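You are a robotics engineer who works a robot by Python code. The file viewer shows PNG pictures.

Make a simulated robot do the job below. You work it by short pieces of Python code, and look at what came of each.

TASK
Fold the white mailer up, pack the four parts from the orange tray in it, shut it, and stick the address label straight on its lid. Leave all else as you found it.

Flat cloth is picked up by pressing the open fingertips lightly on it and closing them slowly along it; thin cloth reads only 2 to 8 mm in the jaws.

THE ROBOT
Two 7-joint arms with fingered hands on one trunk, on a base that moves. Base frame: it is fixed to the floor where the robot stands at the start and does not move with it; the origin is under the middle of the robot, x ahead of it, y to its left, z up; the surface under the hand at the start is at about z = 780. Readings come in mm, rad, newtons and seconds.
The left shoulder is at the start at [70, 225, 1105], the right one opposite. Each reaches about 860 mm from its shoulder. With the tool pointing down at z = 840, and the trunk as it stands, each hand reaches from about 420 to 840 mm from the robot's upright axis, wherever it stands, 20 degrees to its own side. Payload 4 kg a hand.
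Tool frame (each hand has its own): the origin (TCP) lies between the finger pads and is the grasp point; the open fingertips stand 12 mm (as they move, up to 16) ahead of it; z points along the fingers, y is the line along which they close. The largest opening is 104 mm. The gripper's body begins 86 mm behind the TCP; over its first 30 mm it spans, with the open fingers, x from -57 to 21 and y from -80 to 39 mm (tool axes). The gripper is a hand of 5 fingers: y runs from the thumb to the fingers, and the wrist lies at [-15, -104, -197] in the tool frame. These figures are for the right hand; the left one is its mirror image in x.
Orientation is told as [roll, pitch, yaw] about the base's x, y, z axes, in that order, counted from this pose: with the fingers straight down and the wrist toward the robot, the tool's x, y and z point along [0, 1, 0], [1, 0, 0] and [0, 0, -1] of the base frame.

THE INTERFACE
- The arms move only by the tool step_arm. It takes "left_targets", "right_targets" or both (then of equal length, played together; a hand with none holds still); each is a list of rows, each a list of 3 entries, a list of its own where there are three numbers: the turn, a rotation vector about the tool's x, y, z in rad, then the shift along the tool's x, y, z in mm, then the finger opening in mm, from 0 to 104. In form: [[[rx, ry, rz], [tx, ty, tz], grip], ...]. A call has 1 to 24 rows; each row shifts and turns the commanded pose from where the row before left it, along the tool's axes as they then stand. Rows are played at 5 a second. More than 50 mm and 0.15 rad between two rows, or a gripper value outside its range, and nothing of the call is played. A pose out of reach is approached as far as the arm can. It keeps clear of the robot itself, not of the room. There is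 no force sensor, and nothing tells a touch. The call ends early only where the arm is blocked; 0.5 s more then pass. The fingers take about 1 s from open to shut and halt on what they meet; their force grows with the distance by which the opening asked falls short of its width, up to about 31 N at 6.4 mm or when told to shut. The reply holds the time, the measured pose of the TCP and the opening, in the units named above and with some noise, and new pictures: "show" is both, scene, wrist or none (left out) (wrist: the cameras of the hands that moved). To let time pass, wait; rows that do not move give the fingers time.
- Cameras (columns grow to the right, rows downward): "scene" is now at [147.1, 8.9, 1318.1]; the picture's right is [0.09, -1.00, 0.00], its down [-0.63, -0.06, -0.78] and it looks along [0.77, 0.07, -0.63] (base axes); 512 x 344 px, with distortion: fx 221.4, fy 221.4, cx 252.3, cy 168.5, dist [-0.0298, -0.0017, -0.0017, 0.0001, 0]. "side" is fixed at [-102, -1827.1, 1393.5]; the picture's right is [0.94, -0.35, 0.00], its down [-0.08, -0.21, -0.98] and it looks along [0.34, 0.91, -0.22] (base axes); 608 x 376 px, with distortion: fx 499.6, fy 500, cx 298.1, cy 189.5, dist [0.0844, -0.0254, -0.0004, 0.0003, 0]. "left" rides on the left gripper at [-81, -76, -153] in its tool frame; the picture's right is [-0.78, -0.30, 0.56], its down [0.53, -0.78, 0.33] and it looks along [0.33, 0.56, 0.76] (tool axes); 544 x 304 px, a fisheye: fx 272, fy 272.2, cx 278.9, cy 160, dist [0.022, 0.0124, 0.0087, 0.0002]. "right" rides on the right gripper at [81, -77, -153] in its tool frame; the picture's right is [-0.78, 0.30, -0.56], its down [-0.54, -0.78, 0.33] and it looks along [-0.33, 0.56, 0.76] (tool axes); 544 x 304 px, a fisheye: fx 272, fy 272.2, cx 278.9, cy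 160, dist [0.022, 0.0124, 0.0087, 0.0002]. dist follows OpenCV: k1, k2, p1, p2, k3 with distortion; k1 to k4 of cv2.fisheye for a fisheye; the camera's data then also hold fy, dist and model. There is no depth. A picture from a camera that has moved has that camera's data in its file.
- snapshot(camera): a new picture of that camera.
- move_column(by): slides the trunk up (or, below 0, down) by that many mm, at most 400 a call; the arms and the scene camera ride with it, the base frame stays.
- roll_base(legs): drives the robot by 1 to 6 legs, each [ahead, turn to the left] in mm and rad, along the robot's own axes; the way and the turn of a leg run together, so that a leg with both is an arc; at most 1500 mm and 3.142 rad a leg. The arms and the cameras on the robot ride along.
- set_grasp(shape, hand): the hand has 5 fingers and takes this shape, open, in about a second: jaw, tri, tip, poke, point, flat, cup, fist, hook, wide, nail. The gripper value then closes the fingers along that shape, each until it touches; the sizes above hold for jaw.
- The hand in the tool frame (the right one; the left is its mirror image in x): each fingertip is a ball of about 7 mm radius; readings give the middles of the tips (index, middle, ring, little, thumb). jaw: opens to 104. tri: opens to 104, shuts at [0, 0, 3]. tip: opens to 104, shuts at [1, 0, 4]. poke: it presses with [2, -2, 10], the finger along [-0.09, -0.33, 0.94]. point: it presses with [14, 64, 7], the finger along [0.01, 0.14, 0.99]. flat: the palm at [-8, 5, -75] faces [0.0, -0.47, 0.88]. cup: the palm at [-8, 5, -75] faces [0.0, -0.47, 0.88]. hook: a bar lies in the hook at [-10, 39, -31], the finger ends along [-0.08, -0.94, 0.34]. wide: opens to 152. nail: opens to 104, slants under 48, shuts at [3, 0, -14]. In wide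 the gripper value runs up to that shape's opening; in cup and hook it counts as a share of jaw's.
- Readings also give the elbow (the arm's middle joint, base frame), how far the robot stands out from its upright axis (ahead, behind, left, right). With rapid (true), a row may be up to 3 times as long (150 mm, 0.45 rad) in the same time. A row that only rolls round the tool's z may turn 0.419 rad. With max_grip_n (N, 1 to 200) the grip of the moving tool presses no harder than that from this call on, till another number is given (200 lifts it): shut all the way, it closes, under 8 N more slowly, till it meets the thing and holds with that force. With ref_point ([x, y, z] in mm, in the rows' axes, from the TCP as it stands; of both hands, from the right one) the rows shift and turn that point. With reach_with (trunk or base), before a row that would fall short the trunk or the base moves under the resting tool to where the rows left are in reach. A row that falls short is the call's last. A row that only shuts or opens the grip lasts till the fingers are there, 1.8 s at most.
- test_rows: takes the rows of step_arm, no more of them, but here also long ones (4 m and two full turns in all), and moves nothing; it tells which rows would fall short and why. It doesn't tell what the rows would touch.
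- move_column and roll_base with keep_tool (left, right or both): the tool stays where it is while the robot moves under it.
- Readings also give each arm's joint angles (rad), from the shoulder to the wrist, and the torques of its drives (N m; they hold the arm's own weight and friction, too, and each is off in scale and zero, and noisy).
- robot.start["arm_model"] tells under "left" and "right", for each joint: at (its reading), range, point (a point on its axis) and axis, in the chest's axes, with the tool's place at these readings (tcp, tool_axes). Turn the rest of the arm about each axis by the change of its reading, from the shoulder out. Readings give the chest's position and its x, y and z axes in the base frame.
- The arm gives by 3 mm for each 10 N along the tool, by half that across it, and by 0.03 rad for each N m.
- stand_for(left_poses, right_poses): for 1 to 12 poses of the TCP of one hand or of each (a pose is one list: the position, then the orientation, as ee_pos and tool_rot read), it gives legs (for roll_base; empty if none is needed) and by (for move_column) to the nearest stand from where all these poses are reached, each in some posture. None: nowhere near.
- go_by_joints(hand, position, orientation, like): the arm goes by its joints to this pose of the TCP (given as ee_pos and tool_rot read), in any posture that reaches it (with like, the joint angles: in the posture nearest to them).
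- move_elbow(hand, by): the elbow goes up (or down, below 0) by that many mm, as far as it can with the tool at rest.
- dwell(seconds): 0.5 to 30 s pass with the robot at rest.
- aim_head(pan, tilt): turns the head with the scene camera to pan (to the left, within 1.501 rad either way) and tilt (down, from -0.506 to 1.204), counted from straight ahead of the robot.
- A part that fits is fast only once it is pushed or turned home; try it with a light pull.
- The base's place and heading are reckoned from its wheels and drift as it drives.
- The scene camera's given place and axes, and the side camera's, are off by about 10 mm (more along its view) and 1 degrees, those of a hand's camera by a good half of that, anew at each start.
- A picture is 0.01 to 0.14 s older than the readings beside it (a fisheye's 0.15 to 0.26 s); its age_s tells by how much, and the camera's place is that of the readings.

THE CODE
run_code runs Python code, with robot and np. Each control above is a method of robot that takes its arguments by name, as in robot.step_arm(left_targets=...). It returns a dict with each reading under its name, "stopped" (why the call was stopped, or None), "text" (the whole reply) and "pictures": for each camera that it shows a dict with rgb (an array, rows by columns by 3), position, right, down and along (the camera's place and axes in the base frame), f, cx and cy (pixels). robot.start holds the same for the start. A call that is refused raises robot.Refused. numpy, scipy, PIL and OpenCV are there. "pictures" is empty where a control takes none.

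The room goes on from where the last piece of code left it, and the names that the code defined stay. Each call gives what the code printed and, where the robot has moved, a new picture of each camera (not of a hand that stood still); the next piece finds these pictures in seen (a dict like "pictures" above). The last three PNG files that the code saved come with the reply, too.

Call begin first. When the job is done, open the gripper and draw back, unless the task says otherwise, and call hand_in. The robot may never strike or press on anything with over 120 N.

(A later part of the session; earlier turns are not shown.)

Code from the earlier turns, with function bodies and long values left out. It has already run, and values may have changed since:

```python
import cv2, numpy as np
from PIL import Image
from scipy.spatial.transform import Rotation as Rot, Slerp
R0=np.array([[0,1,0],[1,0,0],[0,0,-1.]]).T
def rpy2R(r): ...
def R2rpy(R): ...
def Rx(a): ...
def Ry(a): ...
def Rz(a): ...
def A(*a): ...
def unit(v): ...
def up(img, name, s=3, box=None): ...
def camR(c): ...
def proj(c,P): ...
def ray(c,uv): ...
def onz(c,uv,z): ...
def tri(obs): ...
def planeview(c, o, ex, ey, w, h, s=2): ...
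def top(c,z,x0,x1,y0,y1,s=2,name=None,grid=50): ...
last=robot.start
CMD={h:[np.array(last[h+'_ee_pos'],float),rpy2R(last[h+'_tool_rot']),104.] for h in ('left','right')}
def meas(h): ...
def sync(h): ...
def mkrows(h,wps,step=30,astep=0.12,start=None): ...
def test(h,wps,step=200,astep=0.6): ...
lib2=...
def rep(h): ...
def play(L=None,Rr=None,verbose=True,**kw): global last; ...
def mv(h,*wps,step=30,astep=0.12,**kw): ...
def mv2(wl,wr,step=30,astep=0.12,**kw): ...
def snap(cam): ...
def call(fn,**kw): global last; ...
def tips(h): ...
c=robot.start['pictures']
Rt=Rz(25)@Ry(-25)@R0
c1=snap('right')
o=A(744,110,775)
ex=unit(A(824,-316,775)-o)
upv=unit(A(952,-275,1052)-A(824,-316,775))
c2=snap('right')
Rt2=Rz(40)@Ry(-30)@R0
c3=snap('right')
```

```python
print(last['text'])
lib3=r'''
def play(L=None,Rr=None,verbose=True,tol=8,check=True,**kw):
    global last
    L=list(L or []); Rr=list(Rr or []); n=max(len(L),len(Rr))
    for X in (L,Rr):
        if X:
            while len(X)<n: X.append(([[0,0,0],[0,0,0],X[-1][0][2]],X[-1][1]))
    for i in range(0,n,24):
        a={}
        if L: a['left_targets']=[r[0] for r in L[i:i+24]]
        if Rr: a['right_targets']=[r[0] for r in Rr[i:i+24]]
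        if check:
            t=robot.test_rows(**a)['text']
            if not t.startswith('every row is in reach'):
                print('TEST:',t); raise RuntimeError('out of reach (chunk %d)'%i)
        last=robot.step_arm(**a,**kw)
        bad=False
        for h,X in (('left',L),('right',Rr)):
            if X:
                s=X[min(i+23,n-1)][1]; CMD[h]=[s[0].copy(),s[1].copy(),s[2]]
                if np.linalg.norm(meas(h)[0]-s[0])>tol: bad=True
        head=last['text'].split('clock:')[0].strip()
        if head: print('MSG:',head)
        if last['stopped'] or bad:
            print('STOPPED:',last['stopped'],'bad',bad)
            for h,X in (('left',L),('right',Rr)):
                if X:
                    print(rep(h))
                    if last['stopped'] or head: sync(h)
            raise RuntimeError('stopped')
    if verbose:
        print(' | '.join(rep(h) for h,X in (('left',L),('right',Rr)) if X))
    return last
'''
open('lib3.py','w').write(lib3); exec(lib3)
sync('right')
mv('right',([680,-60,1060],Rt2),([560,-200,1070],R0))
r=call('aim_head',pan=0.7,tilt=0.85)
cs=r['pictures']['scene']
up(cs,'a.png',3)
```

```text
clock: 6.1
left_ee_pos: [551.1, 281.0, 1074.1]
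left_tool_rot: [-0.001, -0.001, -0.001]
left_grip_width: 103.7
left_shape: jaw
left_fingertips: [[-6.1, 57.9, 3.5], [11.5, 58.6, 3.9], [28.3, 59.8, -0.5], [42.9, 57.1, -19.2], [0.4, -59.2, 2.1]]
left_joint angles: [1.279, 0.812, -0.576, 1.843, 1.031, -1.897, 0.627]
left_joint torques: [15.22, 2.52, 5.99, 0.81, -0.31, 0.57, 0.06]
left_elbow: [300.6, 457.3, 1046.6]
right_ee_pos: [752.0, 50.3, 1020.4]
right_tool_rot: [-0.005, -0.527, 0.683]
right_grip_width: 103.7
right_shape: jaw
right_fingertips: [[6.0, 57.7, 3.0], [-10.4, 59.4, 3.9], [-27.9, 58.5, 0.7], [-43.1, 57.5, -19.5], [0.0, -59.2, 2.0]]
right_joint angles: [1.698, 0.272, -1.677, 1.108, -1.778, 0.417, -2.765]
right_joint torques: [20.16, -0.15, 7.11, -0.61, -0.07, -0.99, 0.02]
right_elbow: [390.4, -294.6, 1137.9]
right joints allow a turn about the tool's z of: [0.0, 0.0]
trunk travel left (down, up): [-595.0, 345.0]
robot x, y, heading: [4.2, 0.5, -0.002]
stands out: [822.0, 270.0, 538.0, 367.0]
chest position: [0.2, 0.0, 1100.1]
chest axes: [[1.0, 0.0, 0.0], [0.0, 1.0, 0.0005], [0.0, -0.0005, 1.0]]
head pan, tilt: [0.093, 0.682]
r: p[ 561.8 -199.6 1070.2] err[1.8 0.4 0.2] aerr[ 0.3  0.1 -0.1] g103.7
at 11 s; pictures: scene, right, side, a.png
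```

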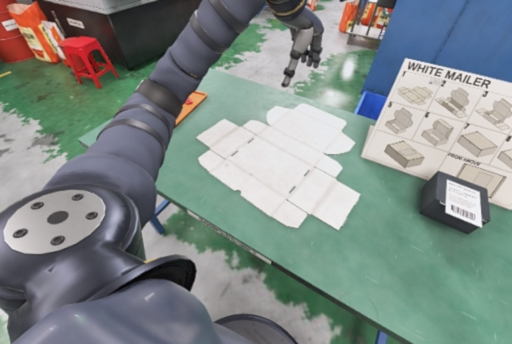

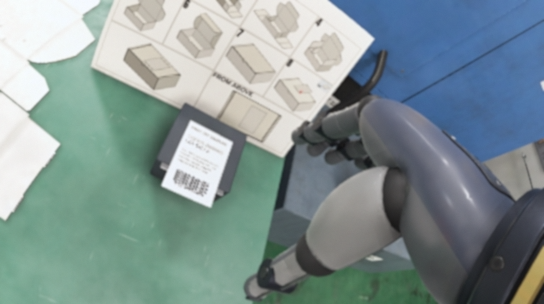

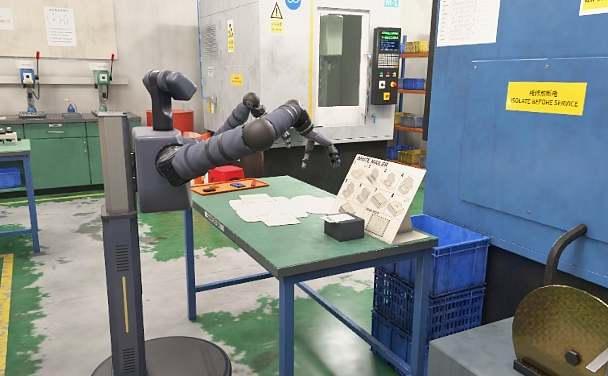

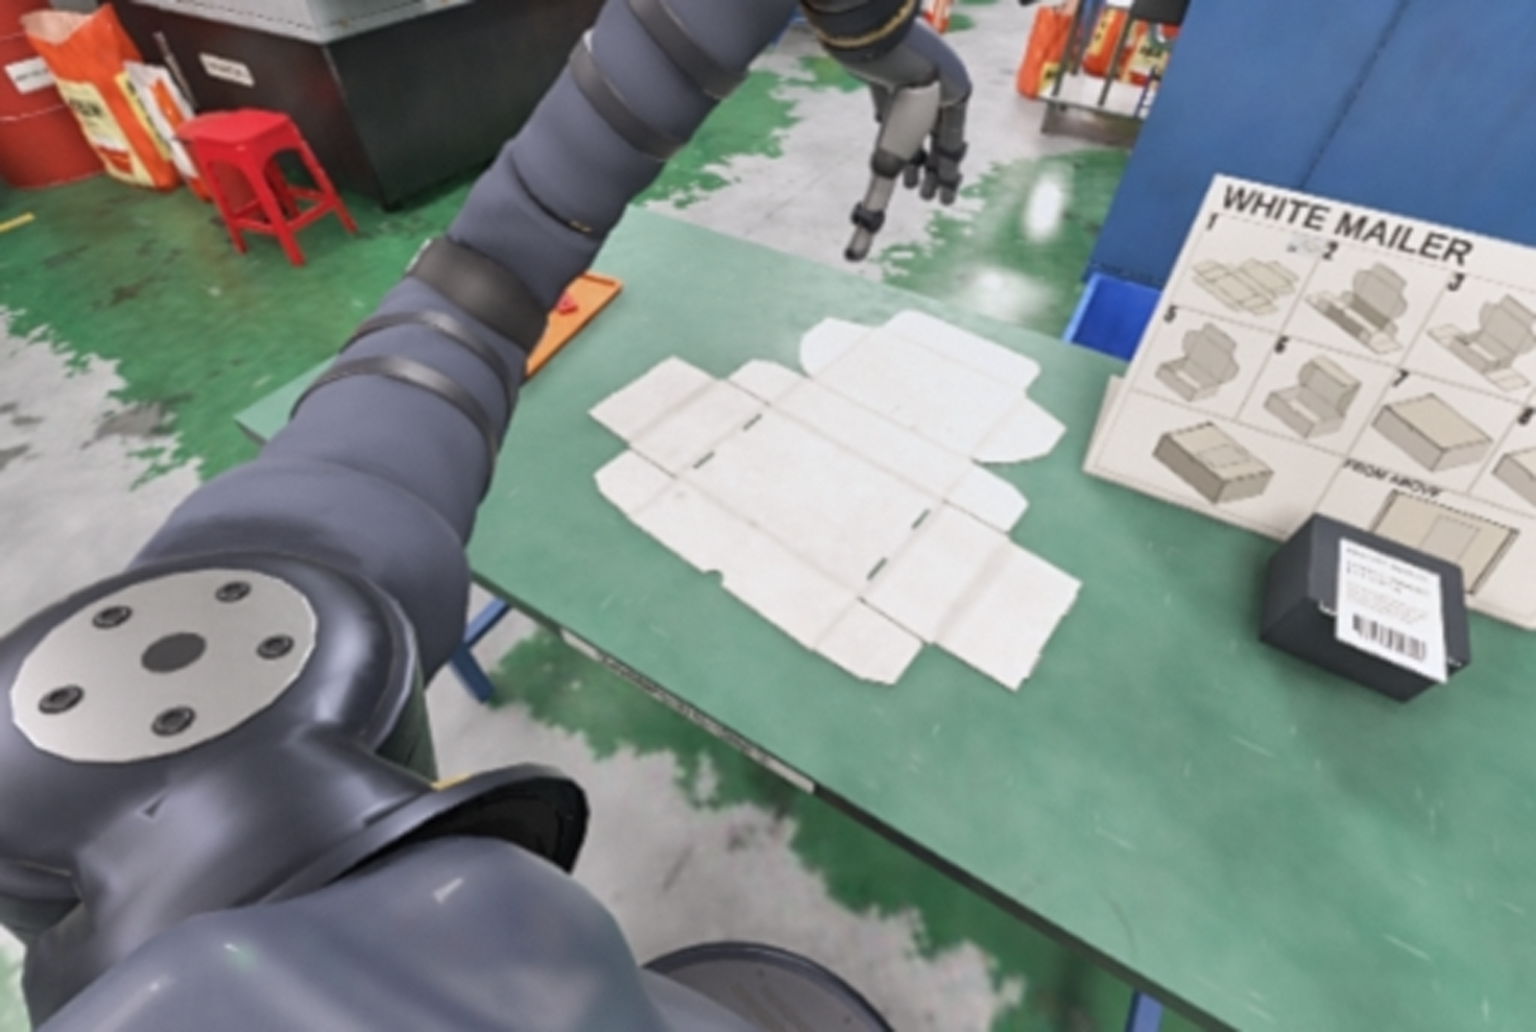

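```python
call('aim_head',pan=0.0,tilt=0.85)
mv2([([540,230,1090],R0)],[([540,-230,1090],R0)])
r=call('roll_base',legs=[[-200,0],[0,np.pi/2],[327,0],[0,-np.pi/2],[130,0]])
print(r['text'])
sync('left');sync('right')
```

```text
l: p[ 538.5  230.1 1089.2] err[-1.5  0.1 -0.8] aerr[ 0.1 -0.1 -0.1] g103.7 | r: p[ 541.8 -230.  1090.4] err[1.8 0.  0.4] aerr[0.3 0.1 0.1] g103.7
clock: 25.2
left_ee_pos: [464.9, 556.5, 1090.0]
left_tool_rot: [-0.003, -0.001, 0.001]
left_grip_width: 103.7
left_shape: jaw
left_fingertips: [[-6.1, 57.9, 3.5], [11.5, 58.6, 3.9], [28.3, 59.8, -0.5], [42.9, 57.1, -19.2], [0.4, -59.2, 2.1]]
left_joint angles: [1.429, 0.789, -0.771, 1.89, 1.11, -1.881, 0.812]
left_joint torques: [15.24, 1.19, 5.86, 0.27, -0.56, 0.44, 0.07]
left_elbow: [238.2, 773.3, 1084.7]
right_ee_pos: [469.3, 93.3, 1090.4]
right_tool_rot: [0.004, 0.001, 0.006]
right_grip_width: 103.7
right_shape: jaw
right_fingertips: [[6.0, 57.7, 3.0], [-10.4, 59.4, 3.9], [-27.9, 58.5, 0.7], [-43.1, 57.5, -19.5], [0.0, -59.2, 2.0]]
right_joint angles: [2.169, 0.942, -1.752, 1.876, -1.66, 1.368, -2.199]
right_joint torques: [12.93, -4.39, 7.0, -1.64, -0.61, -0.39, 0.08]
right_elbow: [174.4, -157.4, 1221.8]
trunk travel left (down, up): [-602.0, 338.0]
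robot x, y, heading: [-73.9, 325.0, -0.0]
stands out: [618.0, 270.0, 530.0, 552.0]
chest position: [-73.3, 323.6, 1106.5]
chest axes: [[1.0, 0.0011, 0.0007], [-0.0011, 1.0, 0.0], [-0.0007, 0.0, 1.0]]
head pan, tilt: [0.0, 0.848]
at 25 s; pictures: scene, right, left, side
```

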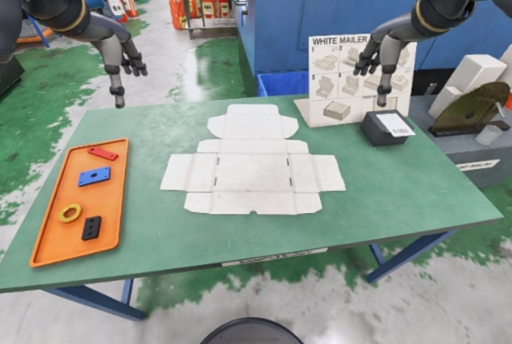

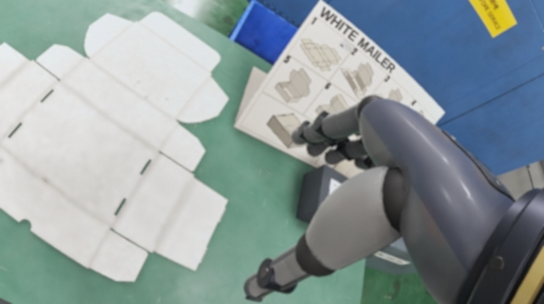

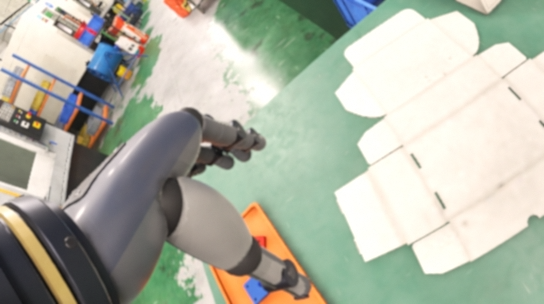

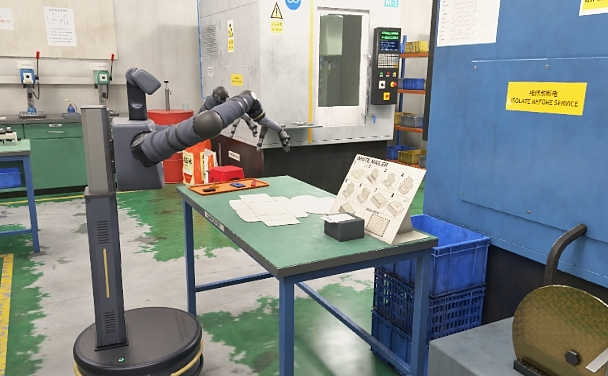

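```python
S0=dict(seen)
top(seen['scene'],780,150,1000,-350,1150,1.1,'a.png')
mv2([([520,600,930],R0)],[([520,55,930],R0)])
cl=snap('left'); cr=snap('right')
up(cl,'b.png',3); up(cr,'c.png',3)
```

```text
l: p[520.7 599.4 930.4] err[ 0.7 -0.6  0.4] aerr[-0.2  0.  -0.1] g103.7 | r: p[519.4  54.  930.4] err[-0.6 -1.   0.4] aerr[0.2 0.1 0.3] g103.7
at 27 s; pictures: scene, right, left, side, a.png, b.png, c.png
```

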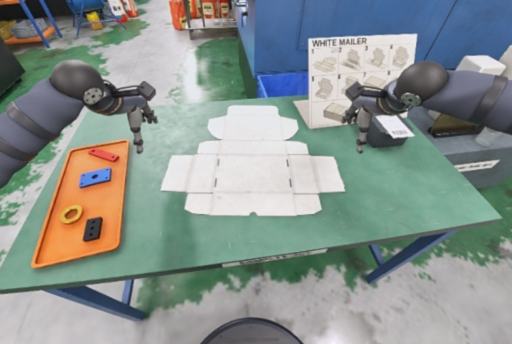

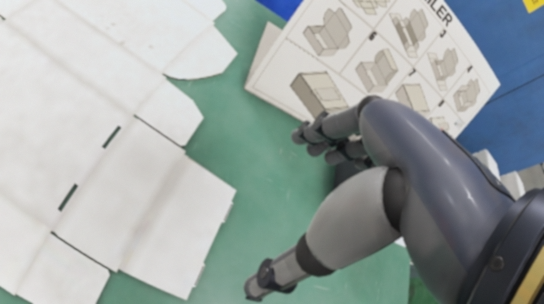

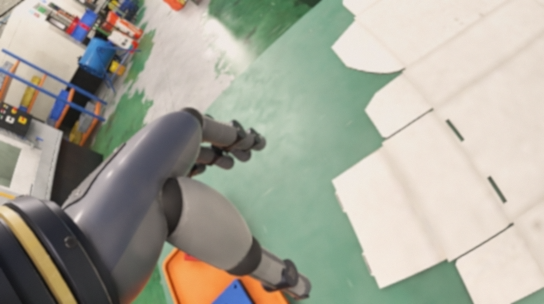

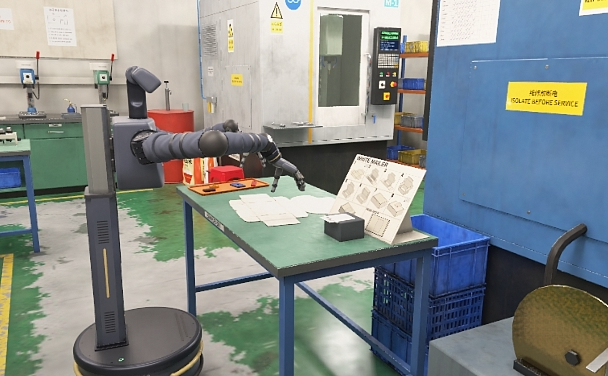

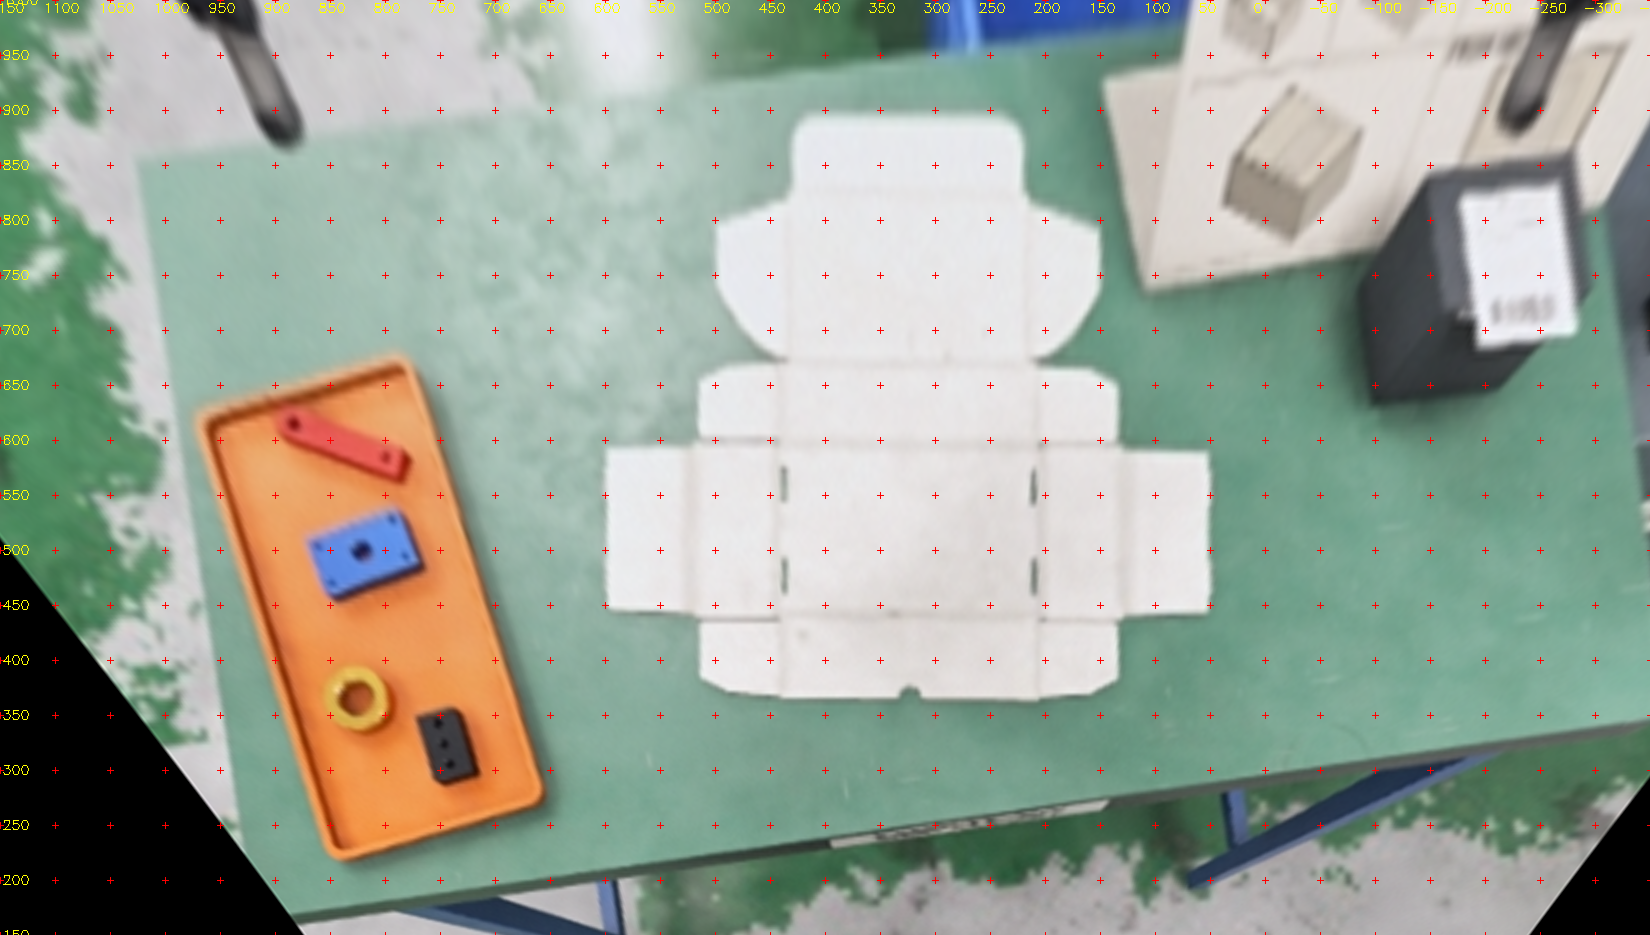

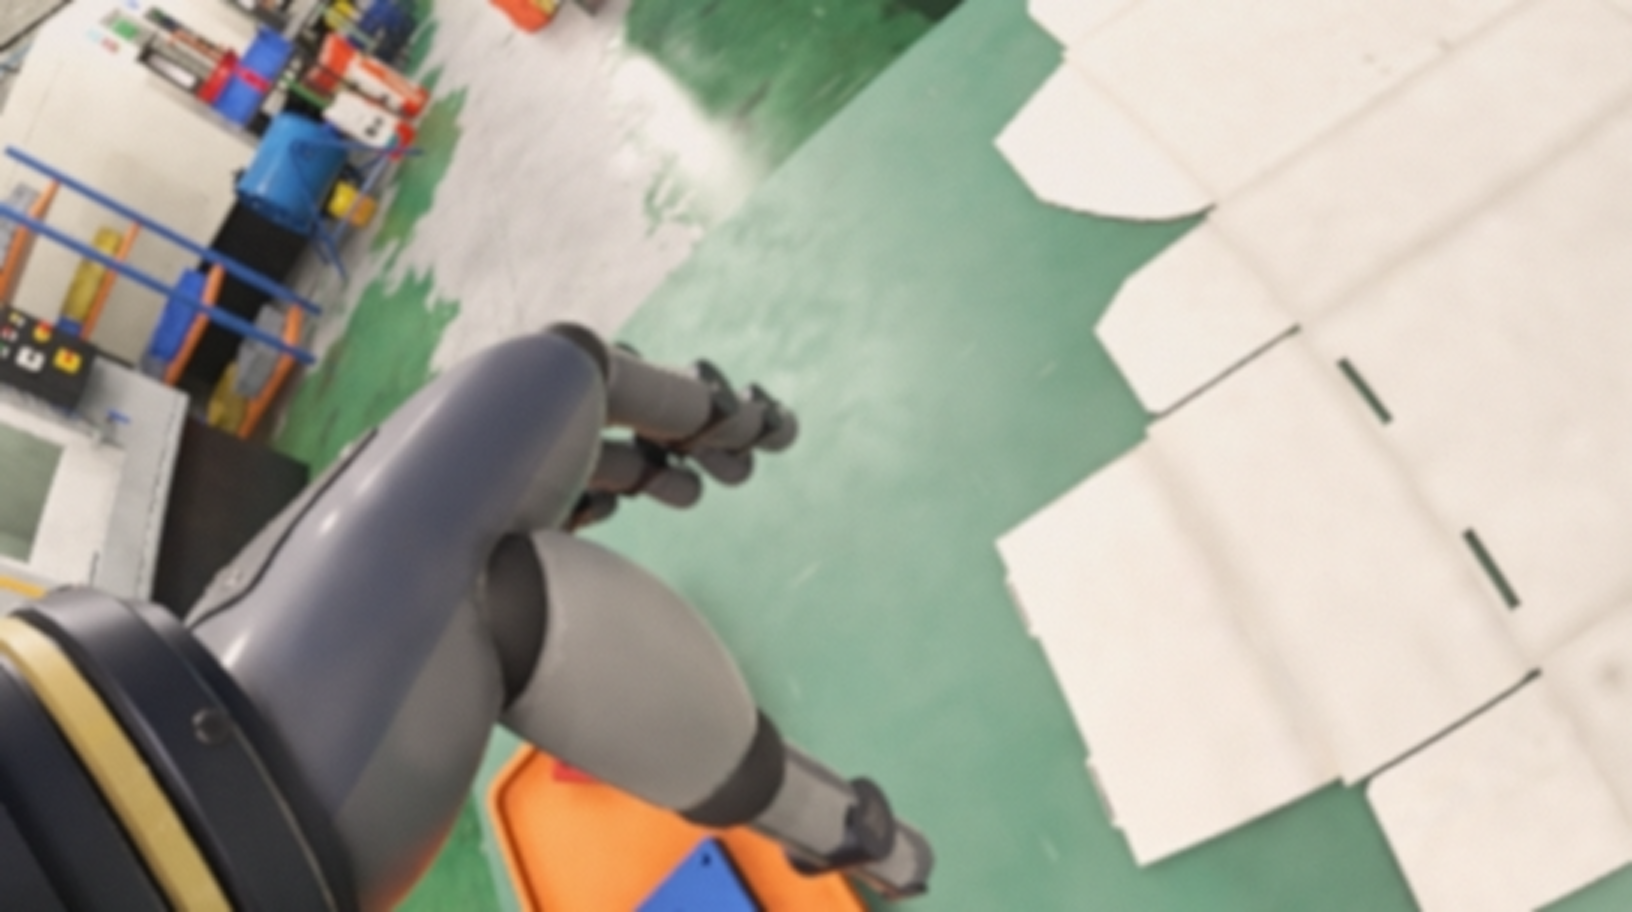

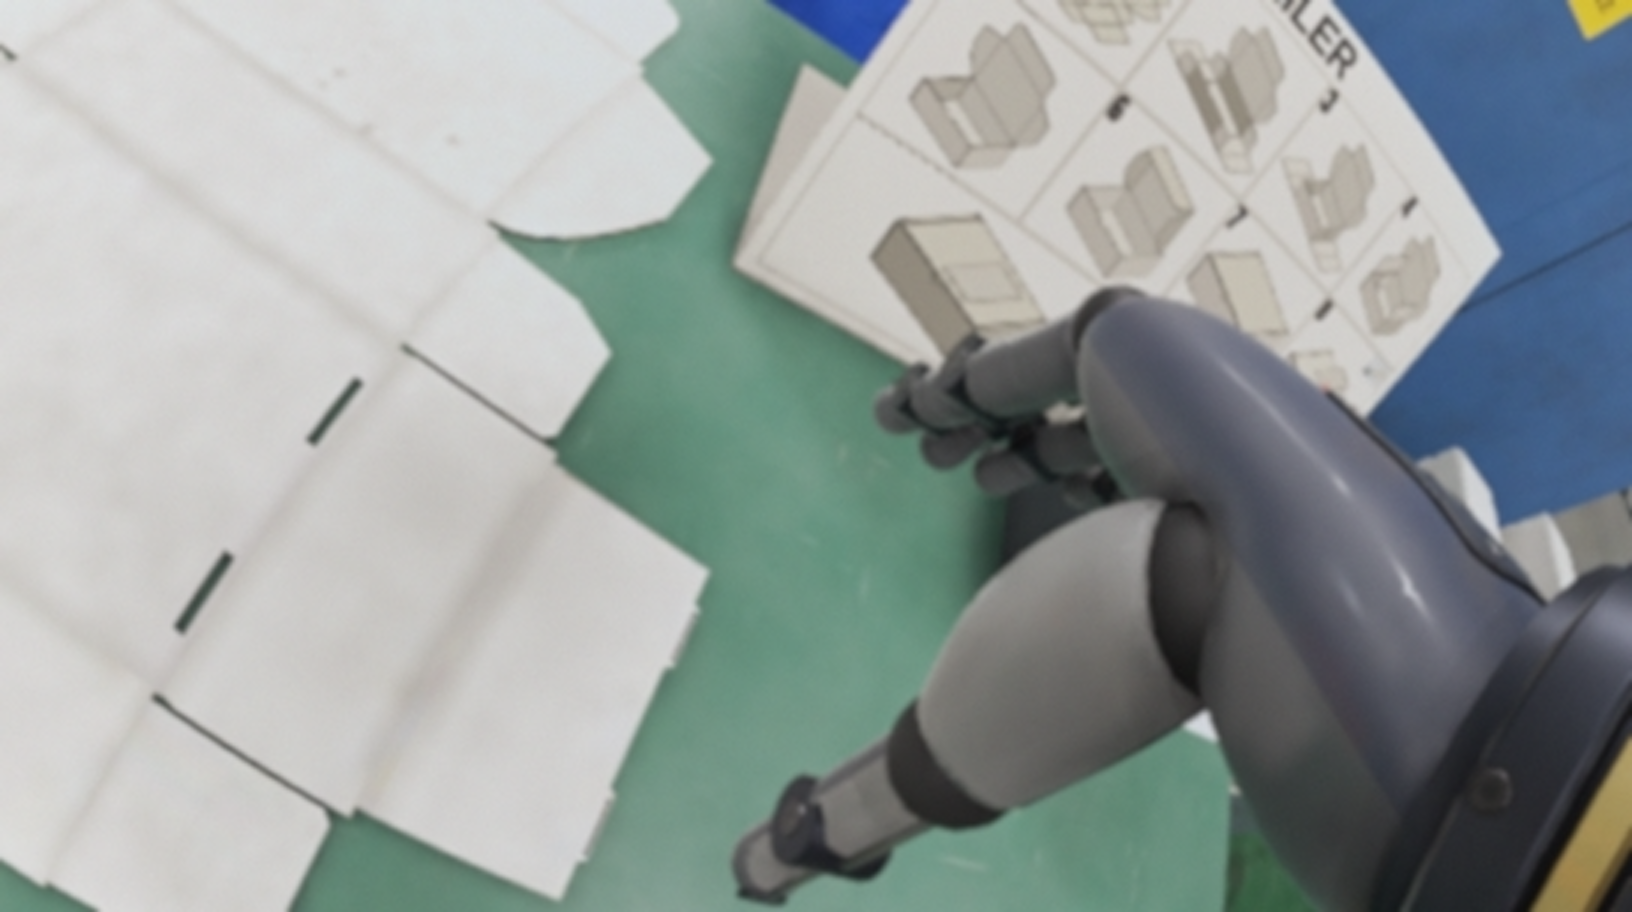

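```python
def pose_try(h,p,R):
    try:
        mv(h,(p,R),verbose=False); return True
    except RuntimeError as e:
        print('skip',h,p,e); return False
def shot(h):
    r=robot.snapshot(camera=h); c=r['pictures'][h]
    return c
views={'left':[cl],'right':[cr]}
M=np.diag([1,-1,1.]); Mx=np.diag([-1,1,1.])
def mirR(R): return M@R@Mx
YC=324
def mirP(p): return A(p[0],2*YC-p[1],p[2])
plist=[([520,150,900],R0),([560,230,950],Ry(20)@R0),([540,200,920],Rz(40)@Ry(10)@R0),([500,260,930],Rz(70)@R0),
       ([420,200,900],Rz(25)@Ry(-20)@R0),([600,120,900],Rz(50)@Ry(-10)@R0),([520,180,1000],Rz(20)@Rx(15)@R0),([480,120,870],Rz(-10)@R0),([520,55,930],R0)]
mv('left',([480,640,980],R0))
for p,R in plist:
    if pose_try('right',p,R):
        robot.dwell(seconds=0.5); views['right'].append(shot('right'))
mv('right',([480,10,980],R0))
for p,R in plist:
    if pose_try('left',mirP(p),mirR(R)):
        robot.dwell(seconds=0.5); views['left'].append(shot('left'))
mv('left',([480,640,980],R0))
def montage(ims,cols,name,s=1):
    ims=[(i['rgb'] if isinstance(i,dict) else i) for i in ims]
    h=max(i.shape[0] for i in ims); w=max(i.shape[1] for i in ims)
    rows=(len(ims)+cols-1)//cols; out=np.zeros((rows*h,cols*w,3),np.uint8)
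    for k,i in enumerate(ims): out[(k//cols)*h:(k//cols)*h+i.shape[0],(k%cols)*w:(k%cols)*w+i.shape[1]]=i
    if s!=1: out=cv2.resize(out,None,fx=s,fy=s,interpolation=cv2.INTER_CUBIC)
    Image.fromarray(out).save(name)
montage(views['right'],3,'a.png'); montage(views['left'],3,'b.png')
```

```text
l: p[481.4 636.4 979.3] err[ 1.4 -3.6 -0.7] aerr[-0.2 -0.1  0.1] g103.7
TEST: right hand would fall short: row 1, 2, 3, 4, 5 (row 1: joint 7 at its end (1 is at the shoulder); short by 7.0 mm and 0.052 rad; another posture of the arm reaches the last pose; with reach_with the robot looks for a place from which the rows are in reach)
right fingertips at the last pose, as now bent (base frame): [[515.0, 317.0, 927.0], [531.0, 312.0, 926.0], [547.0, 306.0, 930.0], [560.0, 299.0, 949.0], [480.0, 205.0, 928.0]]
skip right [500, 260, 930] out of reach (chunk 0)
TEST: right hand would fall short: row 5, 6, 7 (row 5: joint 7 at its end (1 is at the shoulder); short by 12.0 mm and 0.035 rad; another posture of the arm reaches the last pose; with reach_with the robot looks for a place from which the rows are in reach)
right fingertips at the last pose, as now bent (base frame): [[633.0, 168.0, 907.0], [646.0, 158.0, 906.0], [659.0, 147.0, 910.0], [667.0, 133.0, 928.0], [563.0, 76.0, 888.0]]
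skip right [600, 120, 900] out of reach (chunk 0)
r: p[479.7   9.5 980.5] err[-0.3 -0.5  0.5] aerr[ 0.1 -0.1  0. ] g103.7
l: p[479.1 636.9 980. ] err[-0.9 -3.1  0. ] aerr[-0.1  0.1  0. ] g103.7
at 63 s; pictures: scene, right, left, side, a.png, b.png
```

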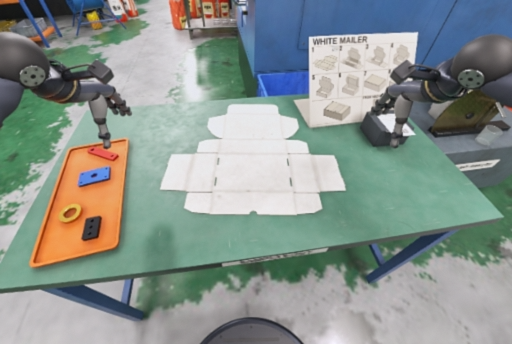

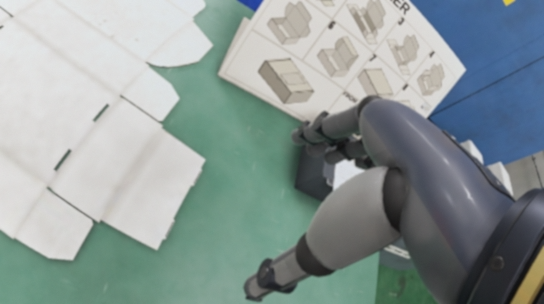

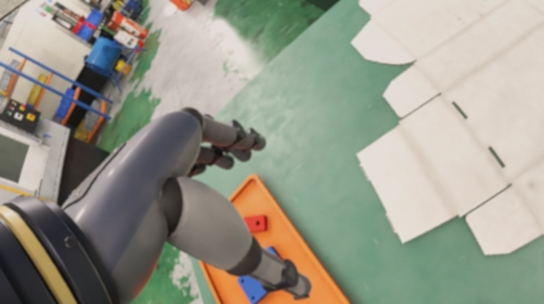

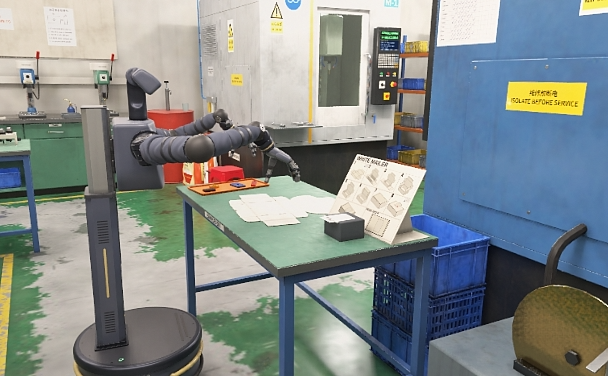

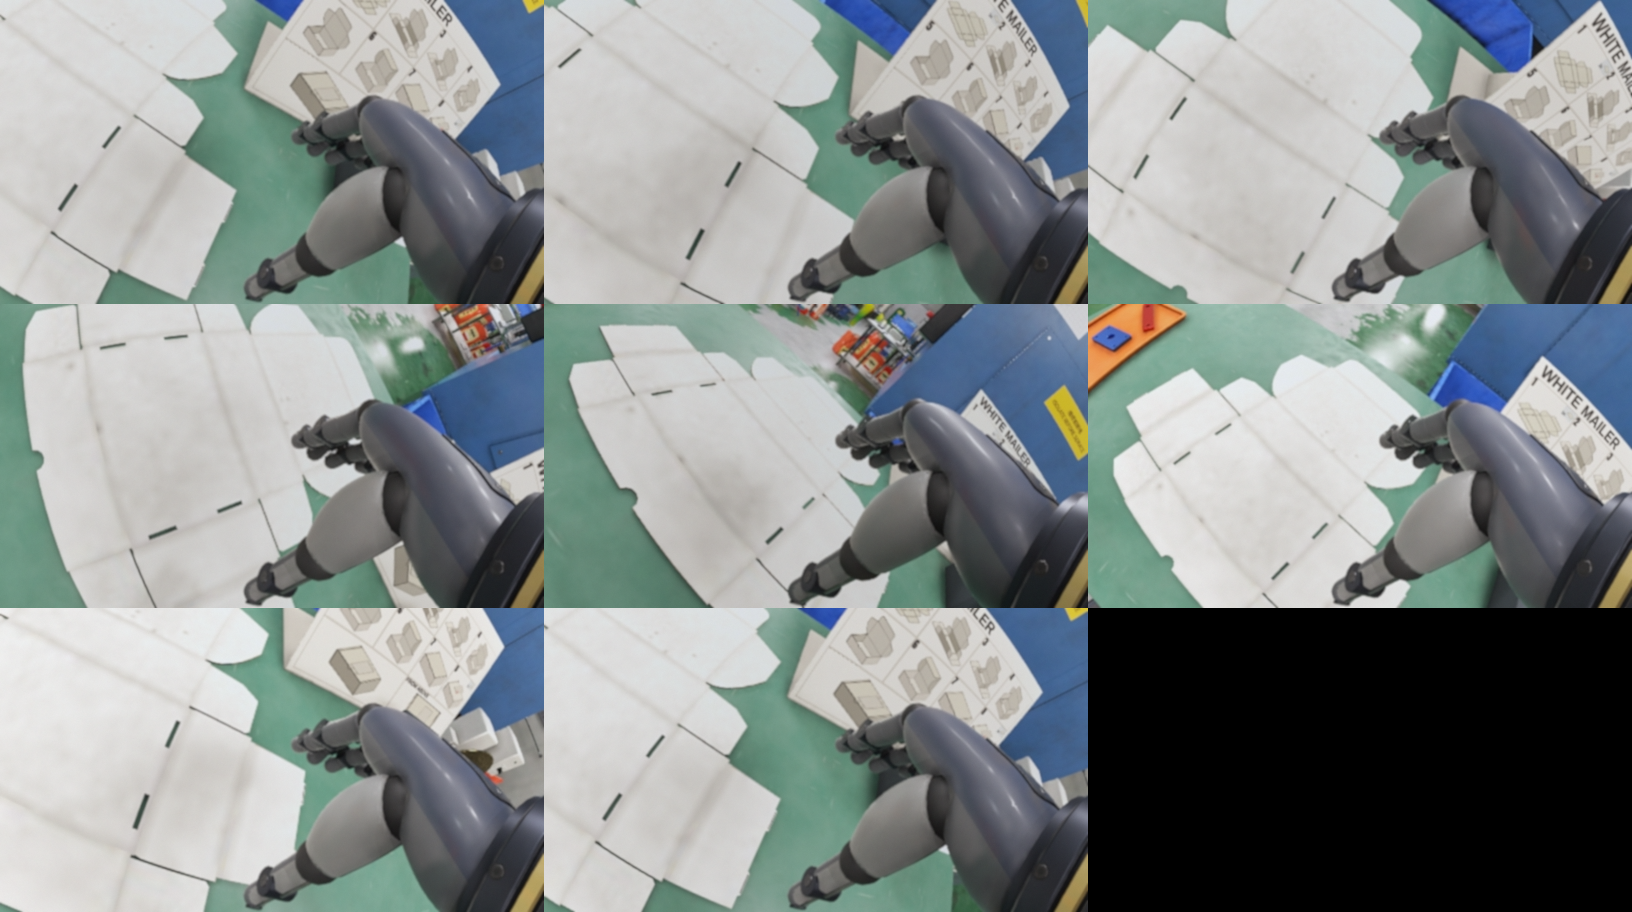

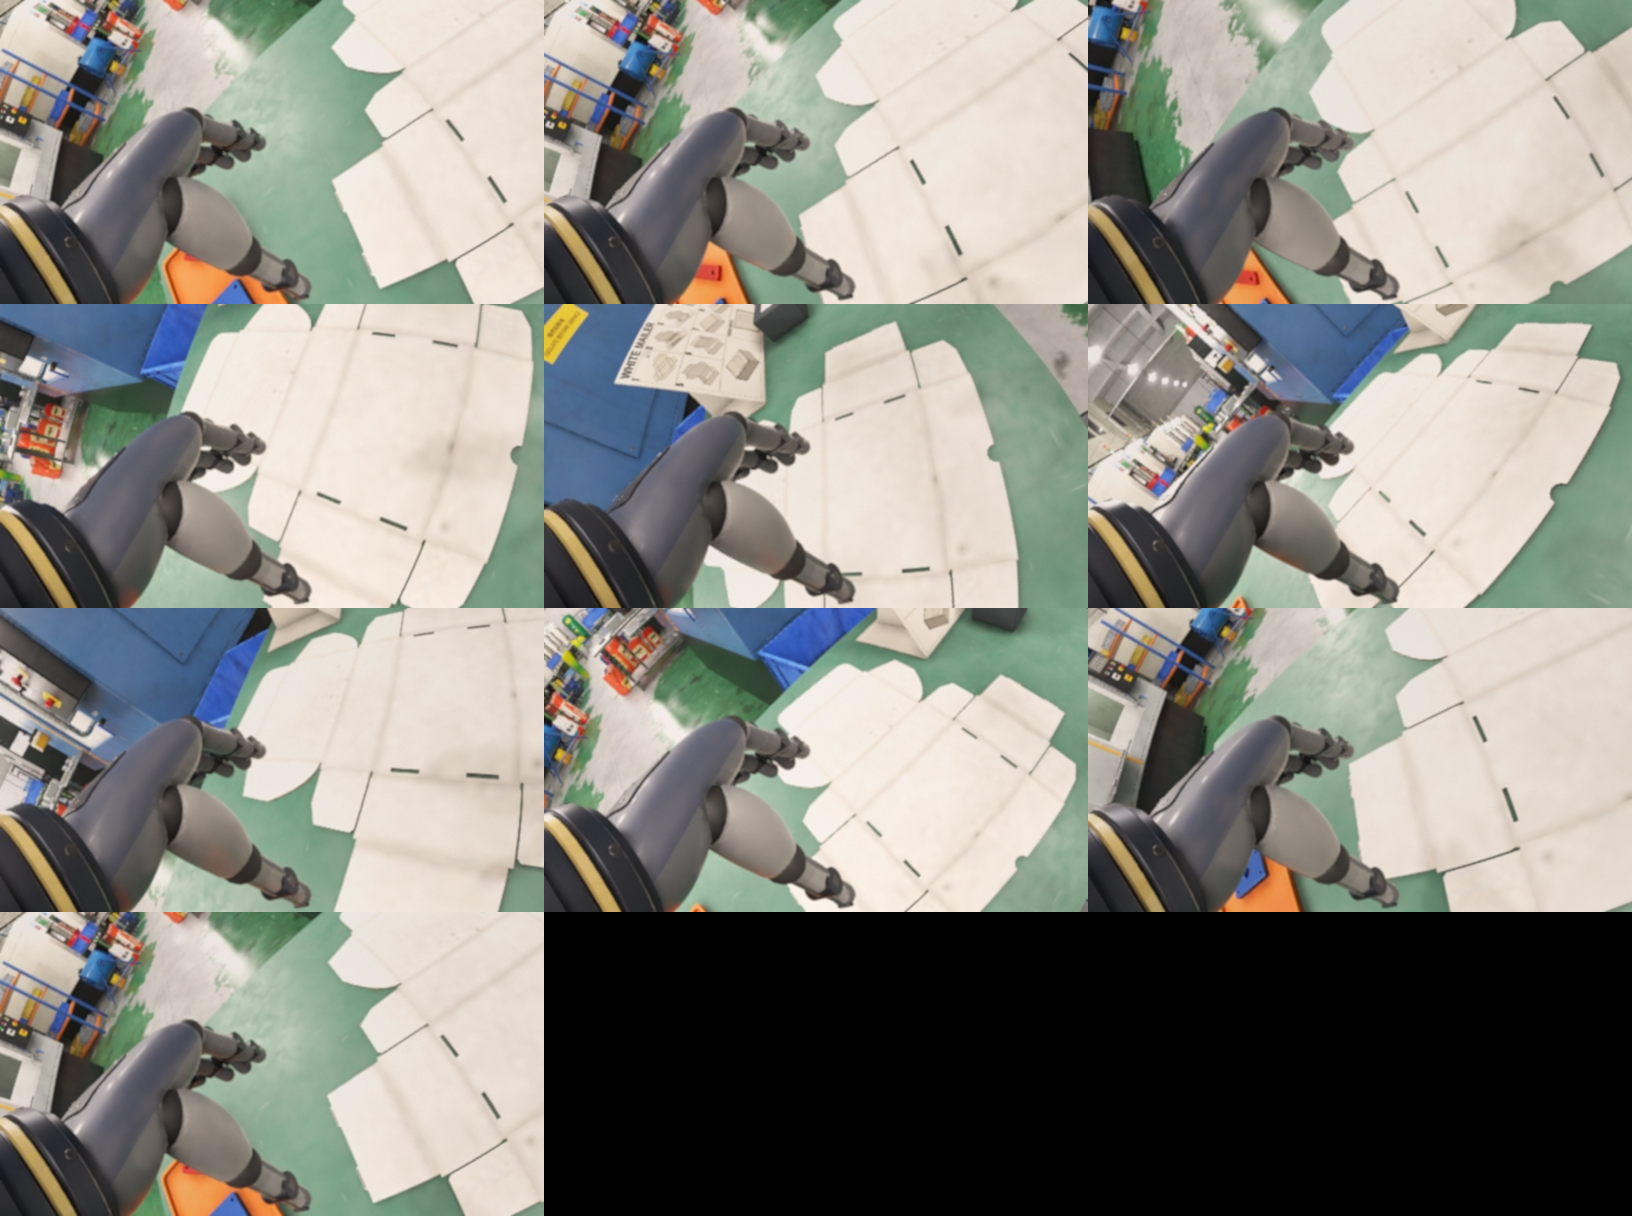

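```python
from scipy.optimize import least_squares
def whiteness(im):
    im=im.astype(np.float32); return im[...,0]
def handmask(h):
    m=np.zeros((304,544),np.uint8)
    if h=='right': poly=[(285,120),(330,103),(370,90),(400,95),(520,185),(544,185),(544,304),(400,304),(385,250),(330,285),(290,304),(240,304),(238,275),(290,235),(310,200),(335,175),(300,165),(285,145)]
    else: poly=[(272,130),(235,112),(195,102),(160,108),(50,195),(0,190),(0,304),(160,304),(175,250),(230,283),(280,304),(318,304),(315,275),(265,235),(245,200),(220,180),(255,168),(272,155)]
    cv2.fillPoly(m,[np.array(poly)],1); return m
HM={h:handmask(h) for h in ('left','right')}
def patch(c,P,r=22,s=3,h=None):
    im=planeview(c,[P[0]+r,P[1]+r,P[2]],[0,-1,0],[-1,0,0],2*r,2*r,s)
    cs=np.array([[P[0]+a*r*.7,P[1]+b*r*.7,P[2]] for a in (-1,0,1) for b in (-1,0,1)])
    uv=proj(c,cs); H,W=c['rgb'].shape[:2]
    ok=((uv[:,0]>1)&(uv[:,0]<W-2)&(uv[:,1]>1)&(uv[:,1]<H-2)).all()
    if ok and h in HM: ok=not HM[h][uv[:,1].astype(int),uv[:,0].astype(int)].any()
    return im,ok
def slot(c,P,h):
    im,ok=patch(c,P,26,3,h)
    if not ok: return None
    g=whiteness(im); bg=np.median(g); w=np.clip(bg*0.85-g,0,None); w[g<3]=0
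    n,lab,st,ce=cv2.connectedComponentsWithStats((w>0).astype(np.uint8))
    if n<2: return None
    k=1+np.argmax(st[1:,4]); w=w*(lab==k)
    if st[k,1]==0 or st[k,1]+st[k,3]>=g.shape[0] or st[k,2]>45: return None
    v,u=np.mgrid[:g.shape[0],:g.shape[1]]
    uc=((u+.5)*w).sum()/w.sum()/3; vc=((v+.5)*w).sum()/w.sum()/3
    return proj(c,[P[0]+26-vc,P[1]+26-uc,P[2]])[0]
SL=[A(560,438,780),A(476,437,780),A(558,210,780),A(475,210,780)]
obs=[]
allv=[('left',c) for c in views['left']]+[('right',c) for c in views['right']]+[('scene',S0['scene']),('scene',seen['scene'])]
for i,(h,c) in enumerate(allv):
    for j,P in enumerate(SL):
        uv=slot(c,P,h)
        if uv is not None: obs.append((i,j,uv))
print(len(obs))
def corr(c,d):
    c=dict(c); R=camR(c); c['position']=c['position']+R@d[:3]; R2=R@Rot.from_rotvec(d[3:6]).as_matrix()
    c['right'],c['down'],c['along']=R2.T; return c
HI={'left':0,'right':1,'scene':2}
def fit(obs,P0):
    def res(x):
        D=x[:18].reshape(3,6); P=x[18:].reshape(-1,3); cs=[corr(c,D[HI[h]]) for h,c in allv]
        r=[proj(cs[i],P[j])[0]-uv for i,j,uv in obs]
        pr=(D/np.array([[4,4,6,.01,.01,.01]]*2+[[7,7,12,.017,.017,.017]])).ravel()*0.6
        return np.concatenate([np.ravel(r),pr])
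    s=least_squares(res,np.concatenate([np.zeros(18),np.ravel(P0)]),loss='soft_l1',x_scale='jac')
    return s.x[:18].reshape(3,6),s.x[18:].reshape(-1,3),s.fun[:-18].reshape(-1,2)
D,P,r=fit(obs,SL); print(D); print(P); print(np.sqrt((r**2).mean()),np.abs(r).max())
CAL={h:D[HI[h]] for h in HI}
ims=[top(corr(c,CAL[h]),P[:,2].mean(),340,920,20,630,1.3,grid=50) for h,c in (allv[5],allv[7],allv[14],allv[15])]
montage(ims,2,'a.png')
```

```text
63
[[ 5.276  1.27  -4.644 -0.002  0.006  0.001]
 [-5.663  5.019  3.274 -0.002  0.001  0.001]
 [-0.33   0.701  3.368 -0.004  0.009 -0.   ]]
[[551.675 428.52  783.059]
 [470.879 429.476 783.175]
 [549.004 204.788 782.391]
 [468.189 205.951 782.999]]
0.4263358931340901 1.3384762007665074
at 63 s; pictures: a.png
```

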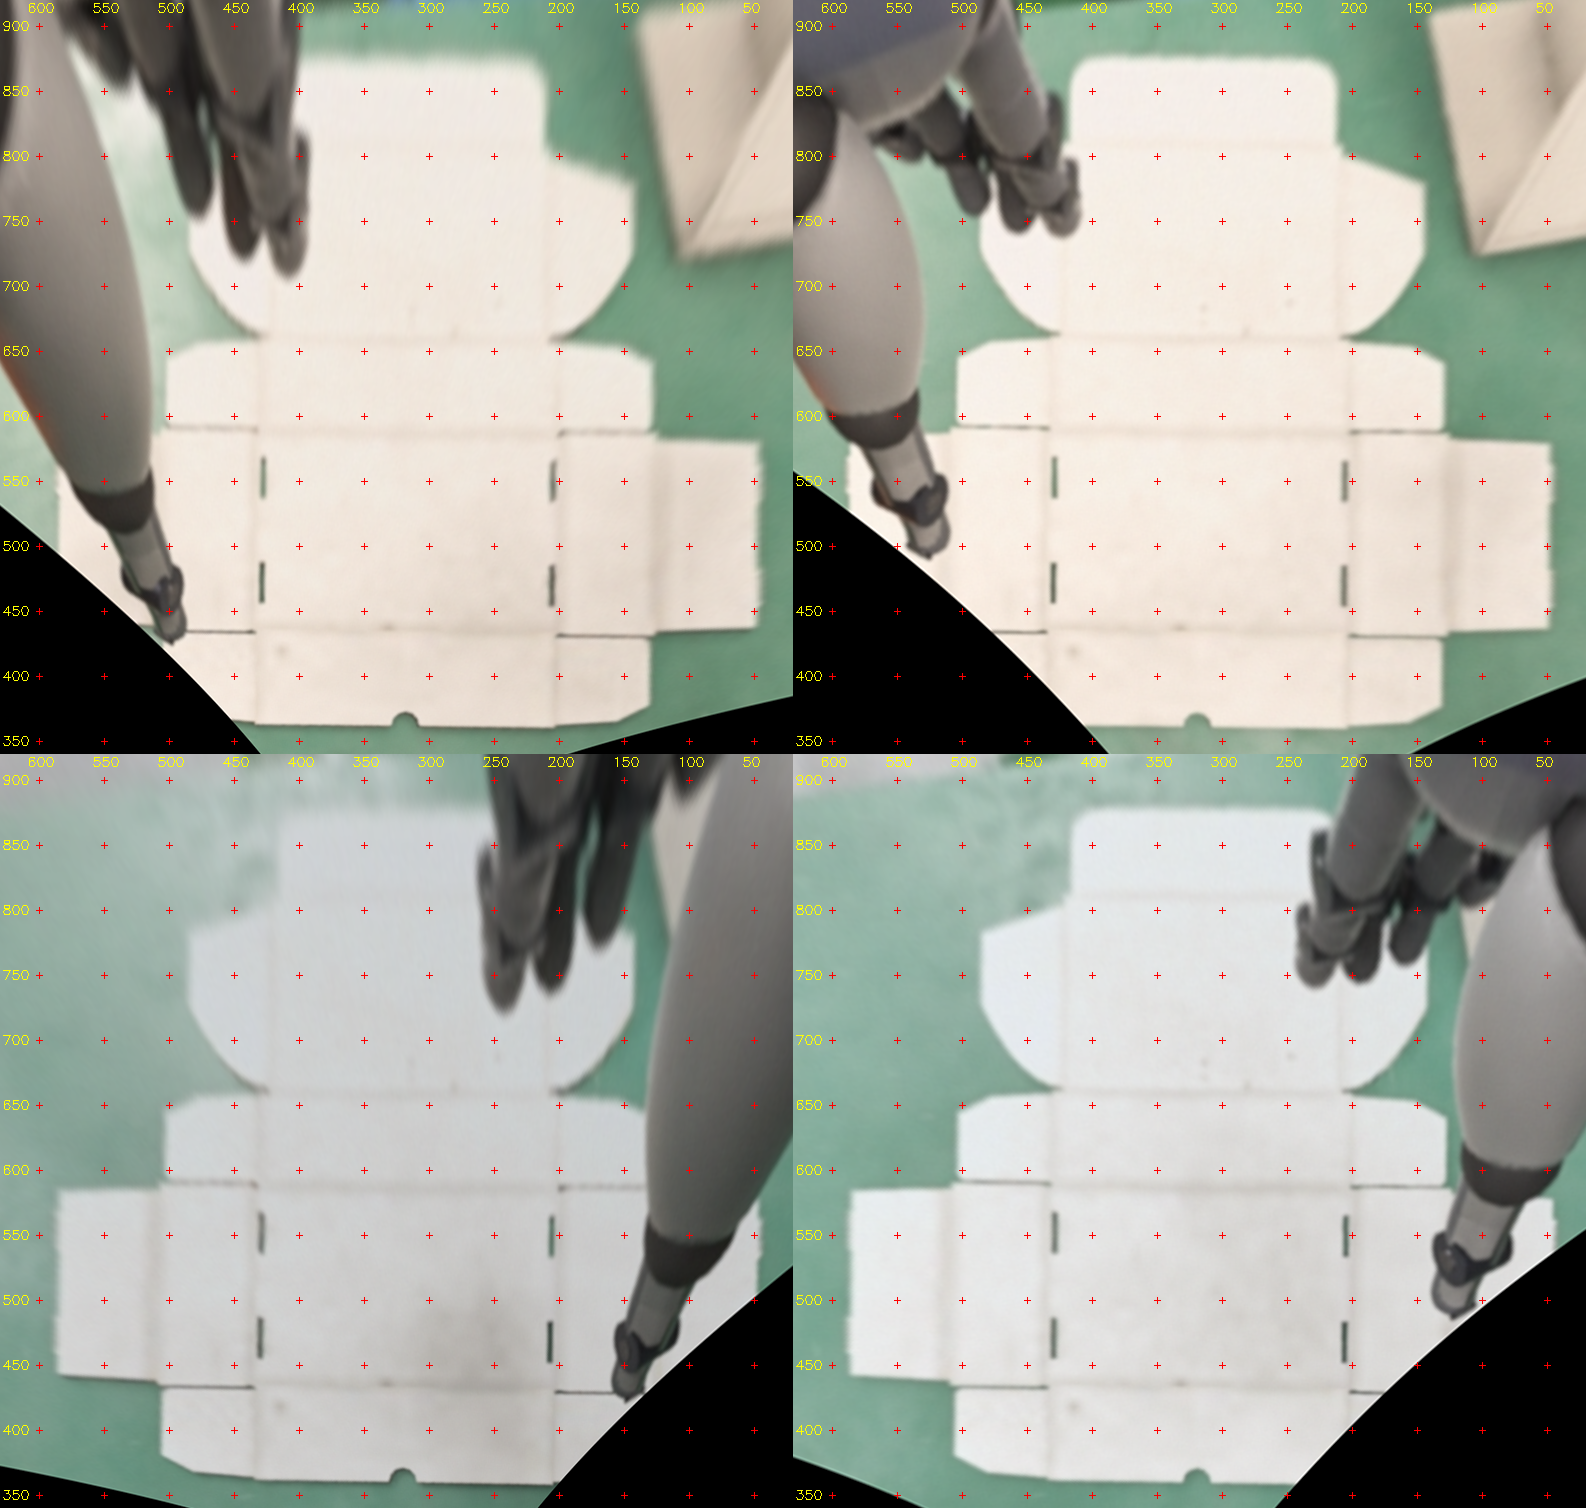

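```python
CP={'sideLb':(585,585),'sideLf':(443,587),'sideRb':(578,47),'sideRf':(437,48),'dustL':(783,485),'dustR':(778,143),'notch':(366,320),
    'earLf':(375,497),'earRf':(372,140),'earLb':(650,495),'earRb':(647,137),'tuckL':(870,408),'tuckR':(868,218),'lidL':(661,432),'lidR':(659,198),'cutLf':(436,508),'cutRf':(433,127),'cutLb':(588,507),'cutRb':(584,127)}
names=['s0','s1','s2','s3']+list(CP)
P0=np.vstack([P,[[*CP[k],783] for k in CP]])
def norm(im):
    g=im[...,0].astype(np.float32); lo,hi=np.percentile(g,8),np.percentile(g,92)
    return cv2.GaussianBlur(np.clip((g-lo)/(hi-lo+1e-6),0,1).astype(np.float32),(0,0),2.5)
for it in range(2):
    ob=list(obs)
    cs=[corr(c,CAL[h]) for h,c in allv]
    for j in range(4,len(P0)):
        pp=[(i,)+patch(cs[i],P0[j],16,3,allv[i][0]) for i in range(len(allv))]
        pp=[(i,im) for i,im,ok in pp if ok and im.min(axis=(0,1)).max()>3]
        if len(pp)<2: continue
        sc=[abs(unit(cs[i]['position']-P0[j])[2])/np.linalg.norm(cs[i]['position']-P0[j]) for i,_ in pp]
        ref=norm(pp[int(np.argmax(sc))][1])
        for i,im in pp:
            W=np.eye(2,3,dtype=np.float32)
            try: cc,W=cv2.findTransformECC(ref,norm(im),W,cv2.MOTION_TRANSLATION,(3,60,1e-4),None,1)
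            except Exception: continue
            if cc>0.95: ob.append((i,j,proj(cs[i],P0[j]+A(-W[1,2]/3,-W[0,2]/3,0))[0]))
    D,P0,r=fit(ob,P0); CAL={h:D[HI[h]] for h in HI}
    print(len(ob),np.sqrt((r**2).mean()))
print(D)
for j,n in enumerate(names): print(n,np.round(P0[j],1),sum(1 for o_ in ob if o_[1]==j))
def cam(h,c=None):
    return corr(c if c is not None else snap(h),CAL[h]) if h in CAL else (c if c is not None else snap(h))
```

```text
221 0.3831587281930865
222 0.38304034478254095
[[ 5.556  2.006 -5.025 -0.     0.005  0.001]
 [-5.343  4.691  3.7   -0.002 -0.    -0.001]
 [-7.117 -1.977  4.333 -0.008  0.019  0.002]]
s0 [551.6 428.5 783.1] 15
s1 [470.7 429.5 783.1] 16
s2 [548.9 204.8 782.7] 16
s3 [468.2 206.  783.1] 16
sideLb [586.6 586.1 781.8] 7
sideLf [443.5 587.4 782.7] 4
sideRb [578.6  45.6 783.2] 7
sideRf [437.1  43.8 783.1] 5
dustL [783.3 485.8 781.5] 9
dustR [778.8 141.7 782.9] 9
notch [367.2 318.6 784.3] 10
earLf [373.9 497.1 782.8] 5
earRf [372.4 141.6 783.4] 5
earLb [650.1 495.6 782.3] 11
earRb [646.7 135.6 783.2] 11
tuckL [867.8 408.7 784.5] 7
tuckR [867.7 217.5 781.8] 8
lidL [661.1 432.4 781.7] 12
lidR [659.4 198.1 782.5] 12
cutLf [435.6 508.9 783.1] 8
cutRf [433.2 126.1 783.1] 8
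cutLb [587.8 507.7 782.3] 11
cutRb [583.7 125.6 783.2] 10
at 63 s; pictures: none, as the robot has not moved
```

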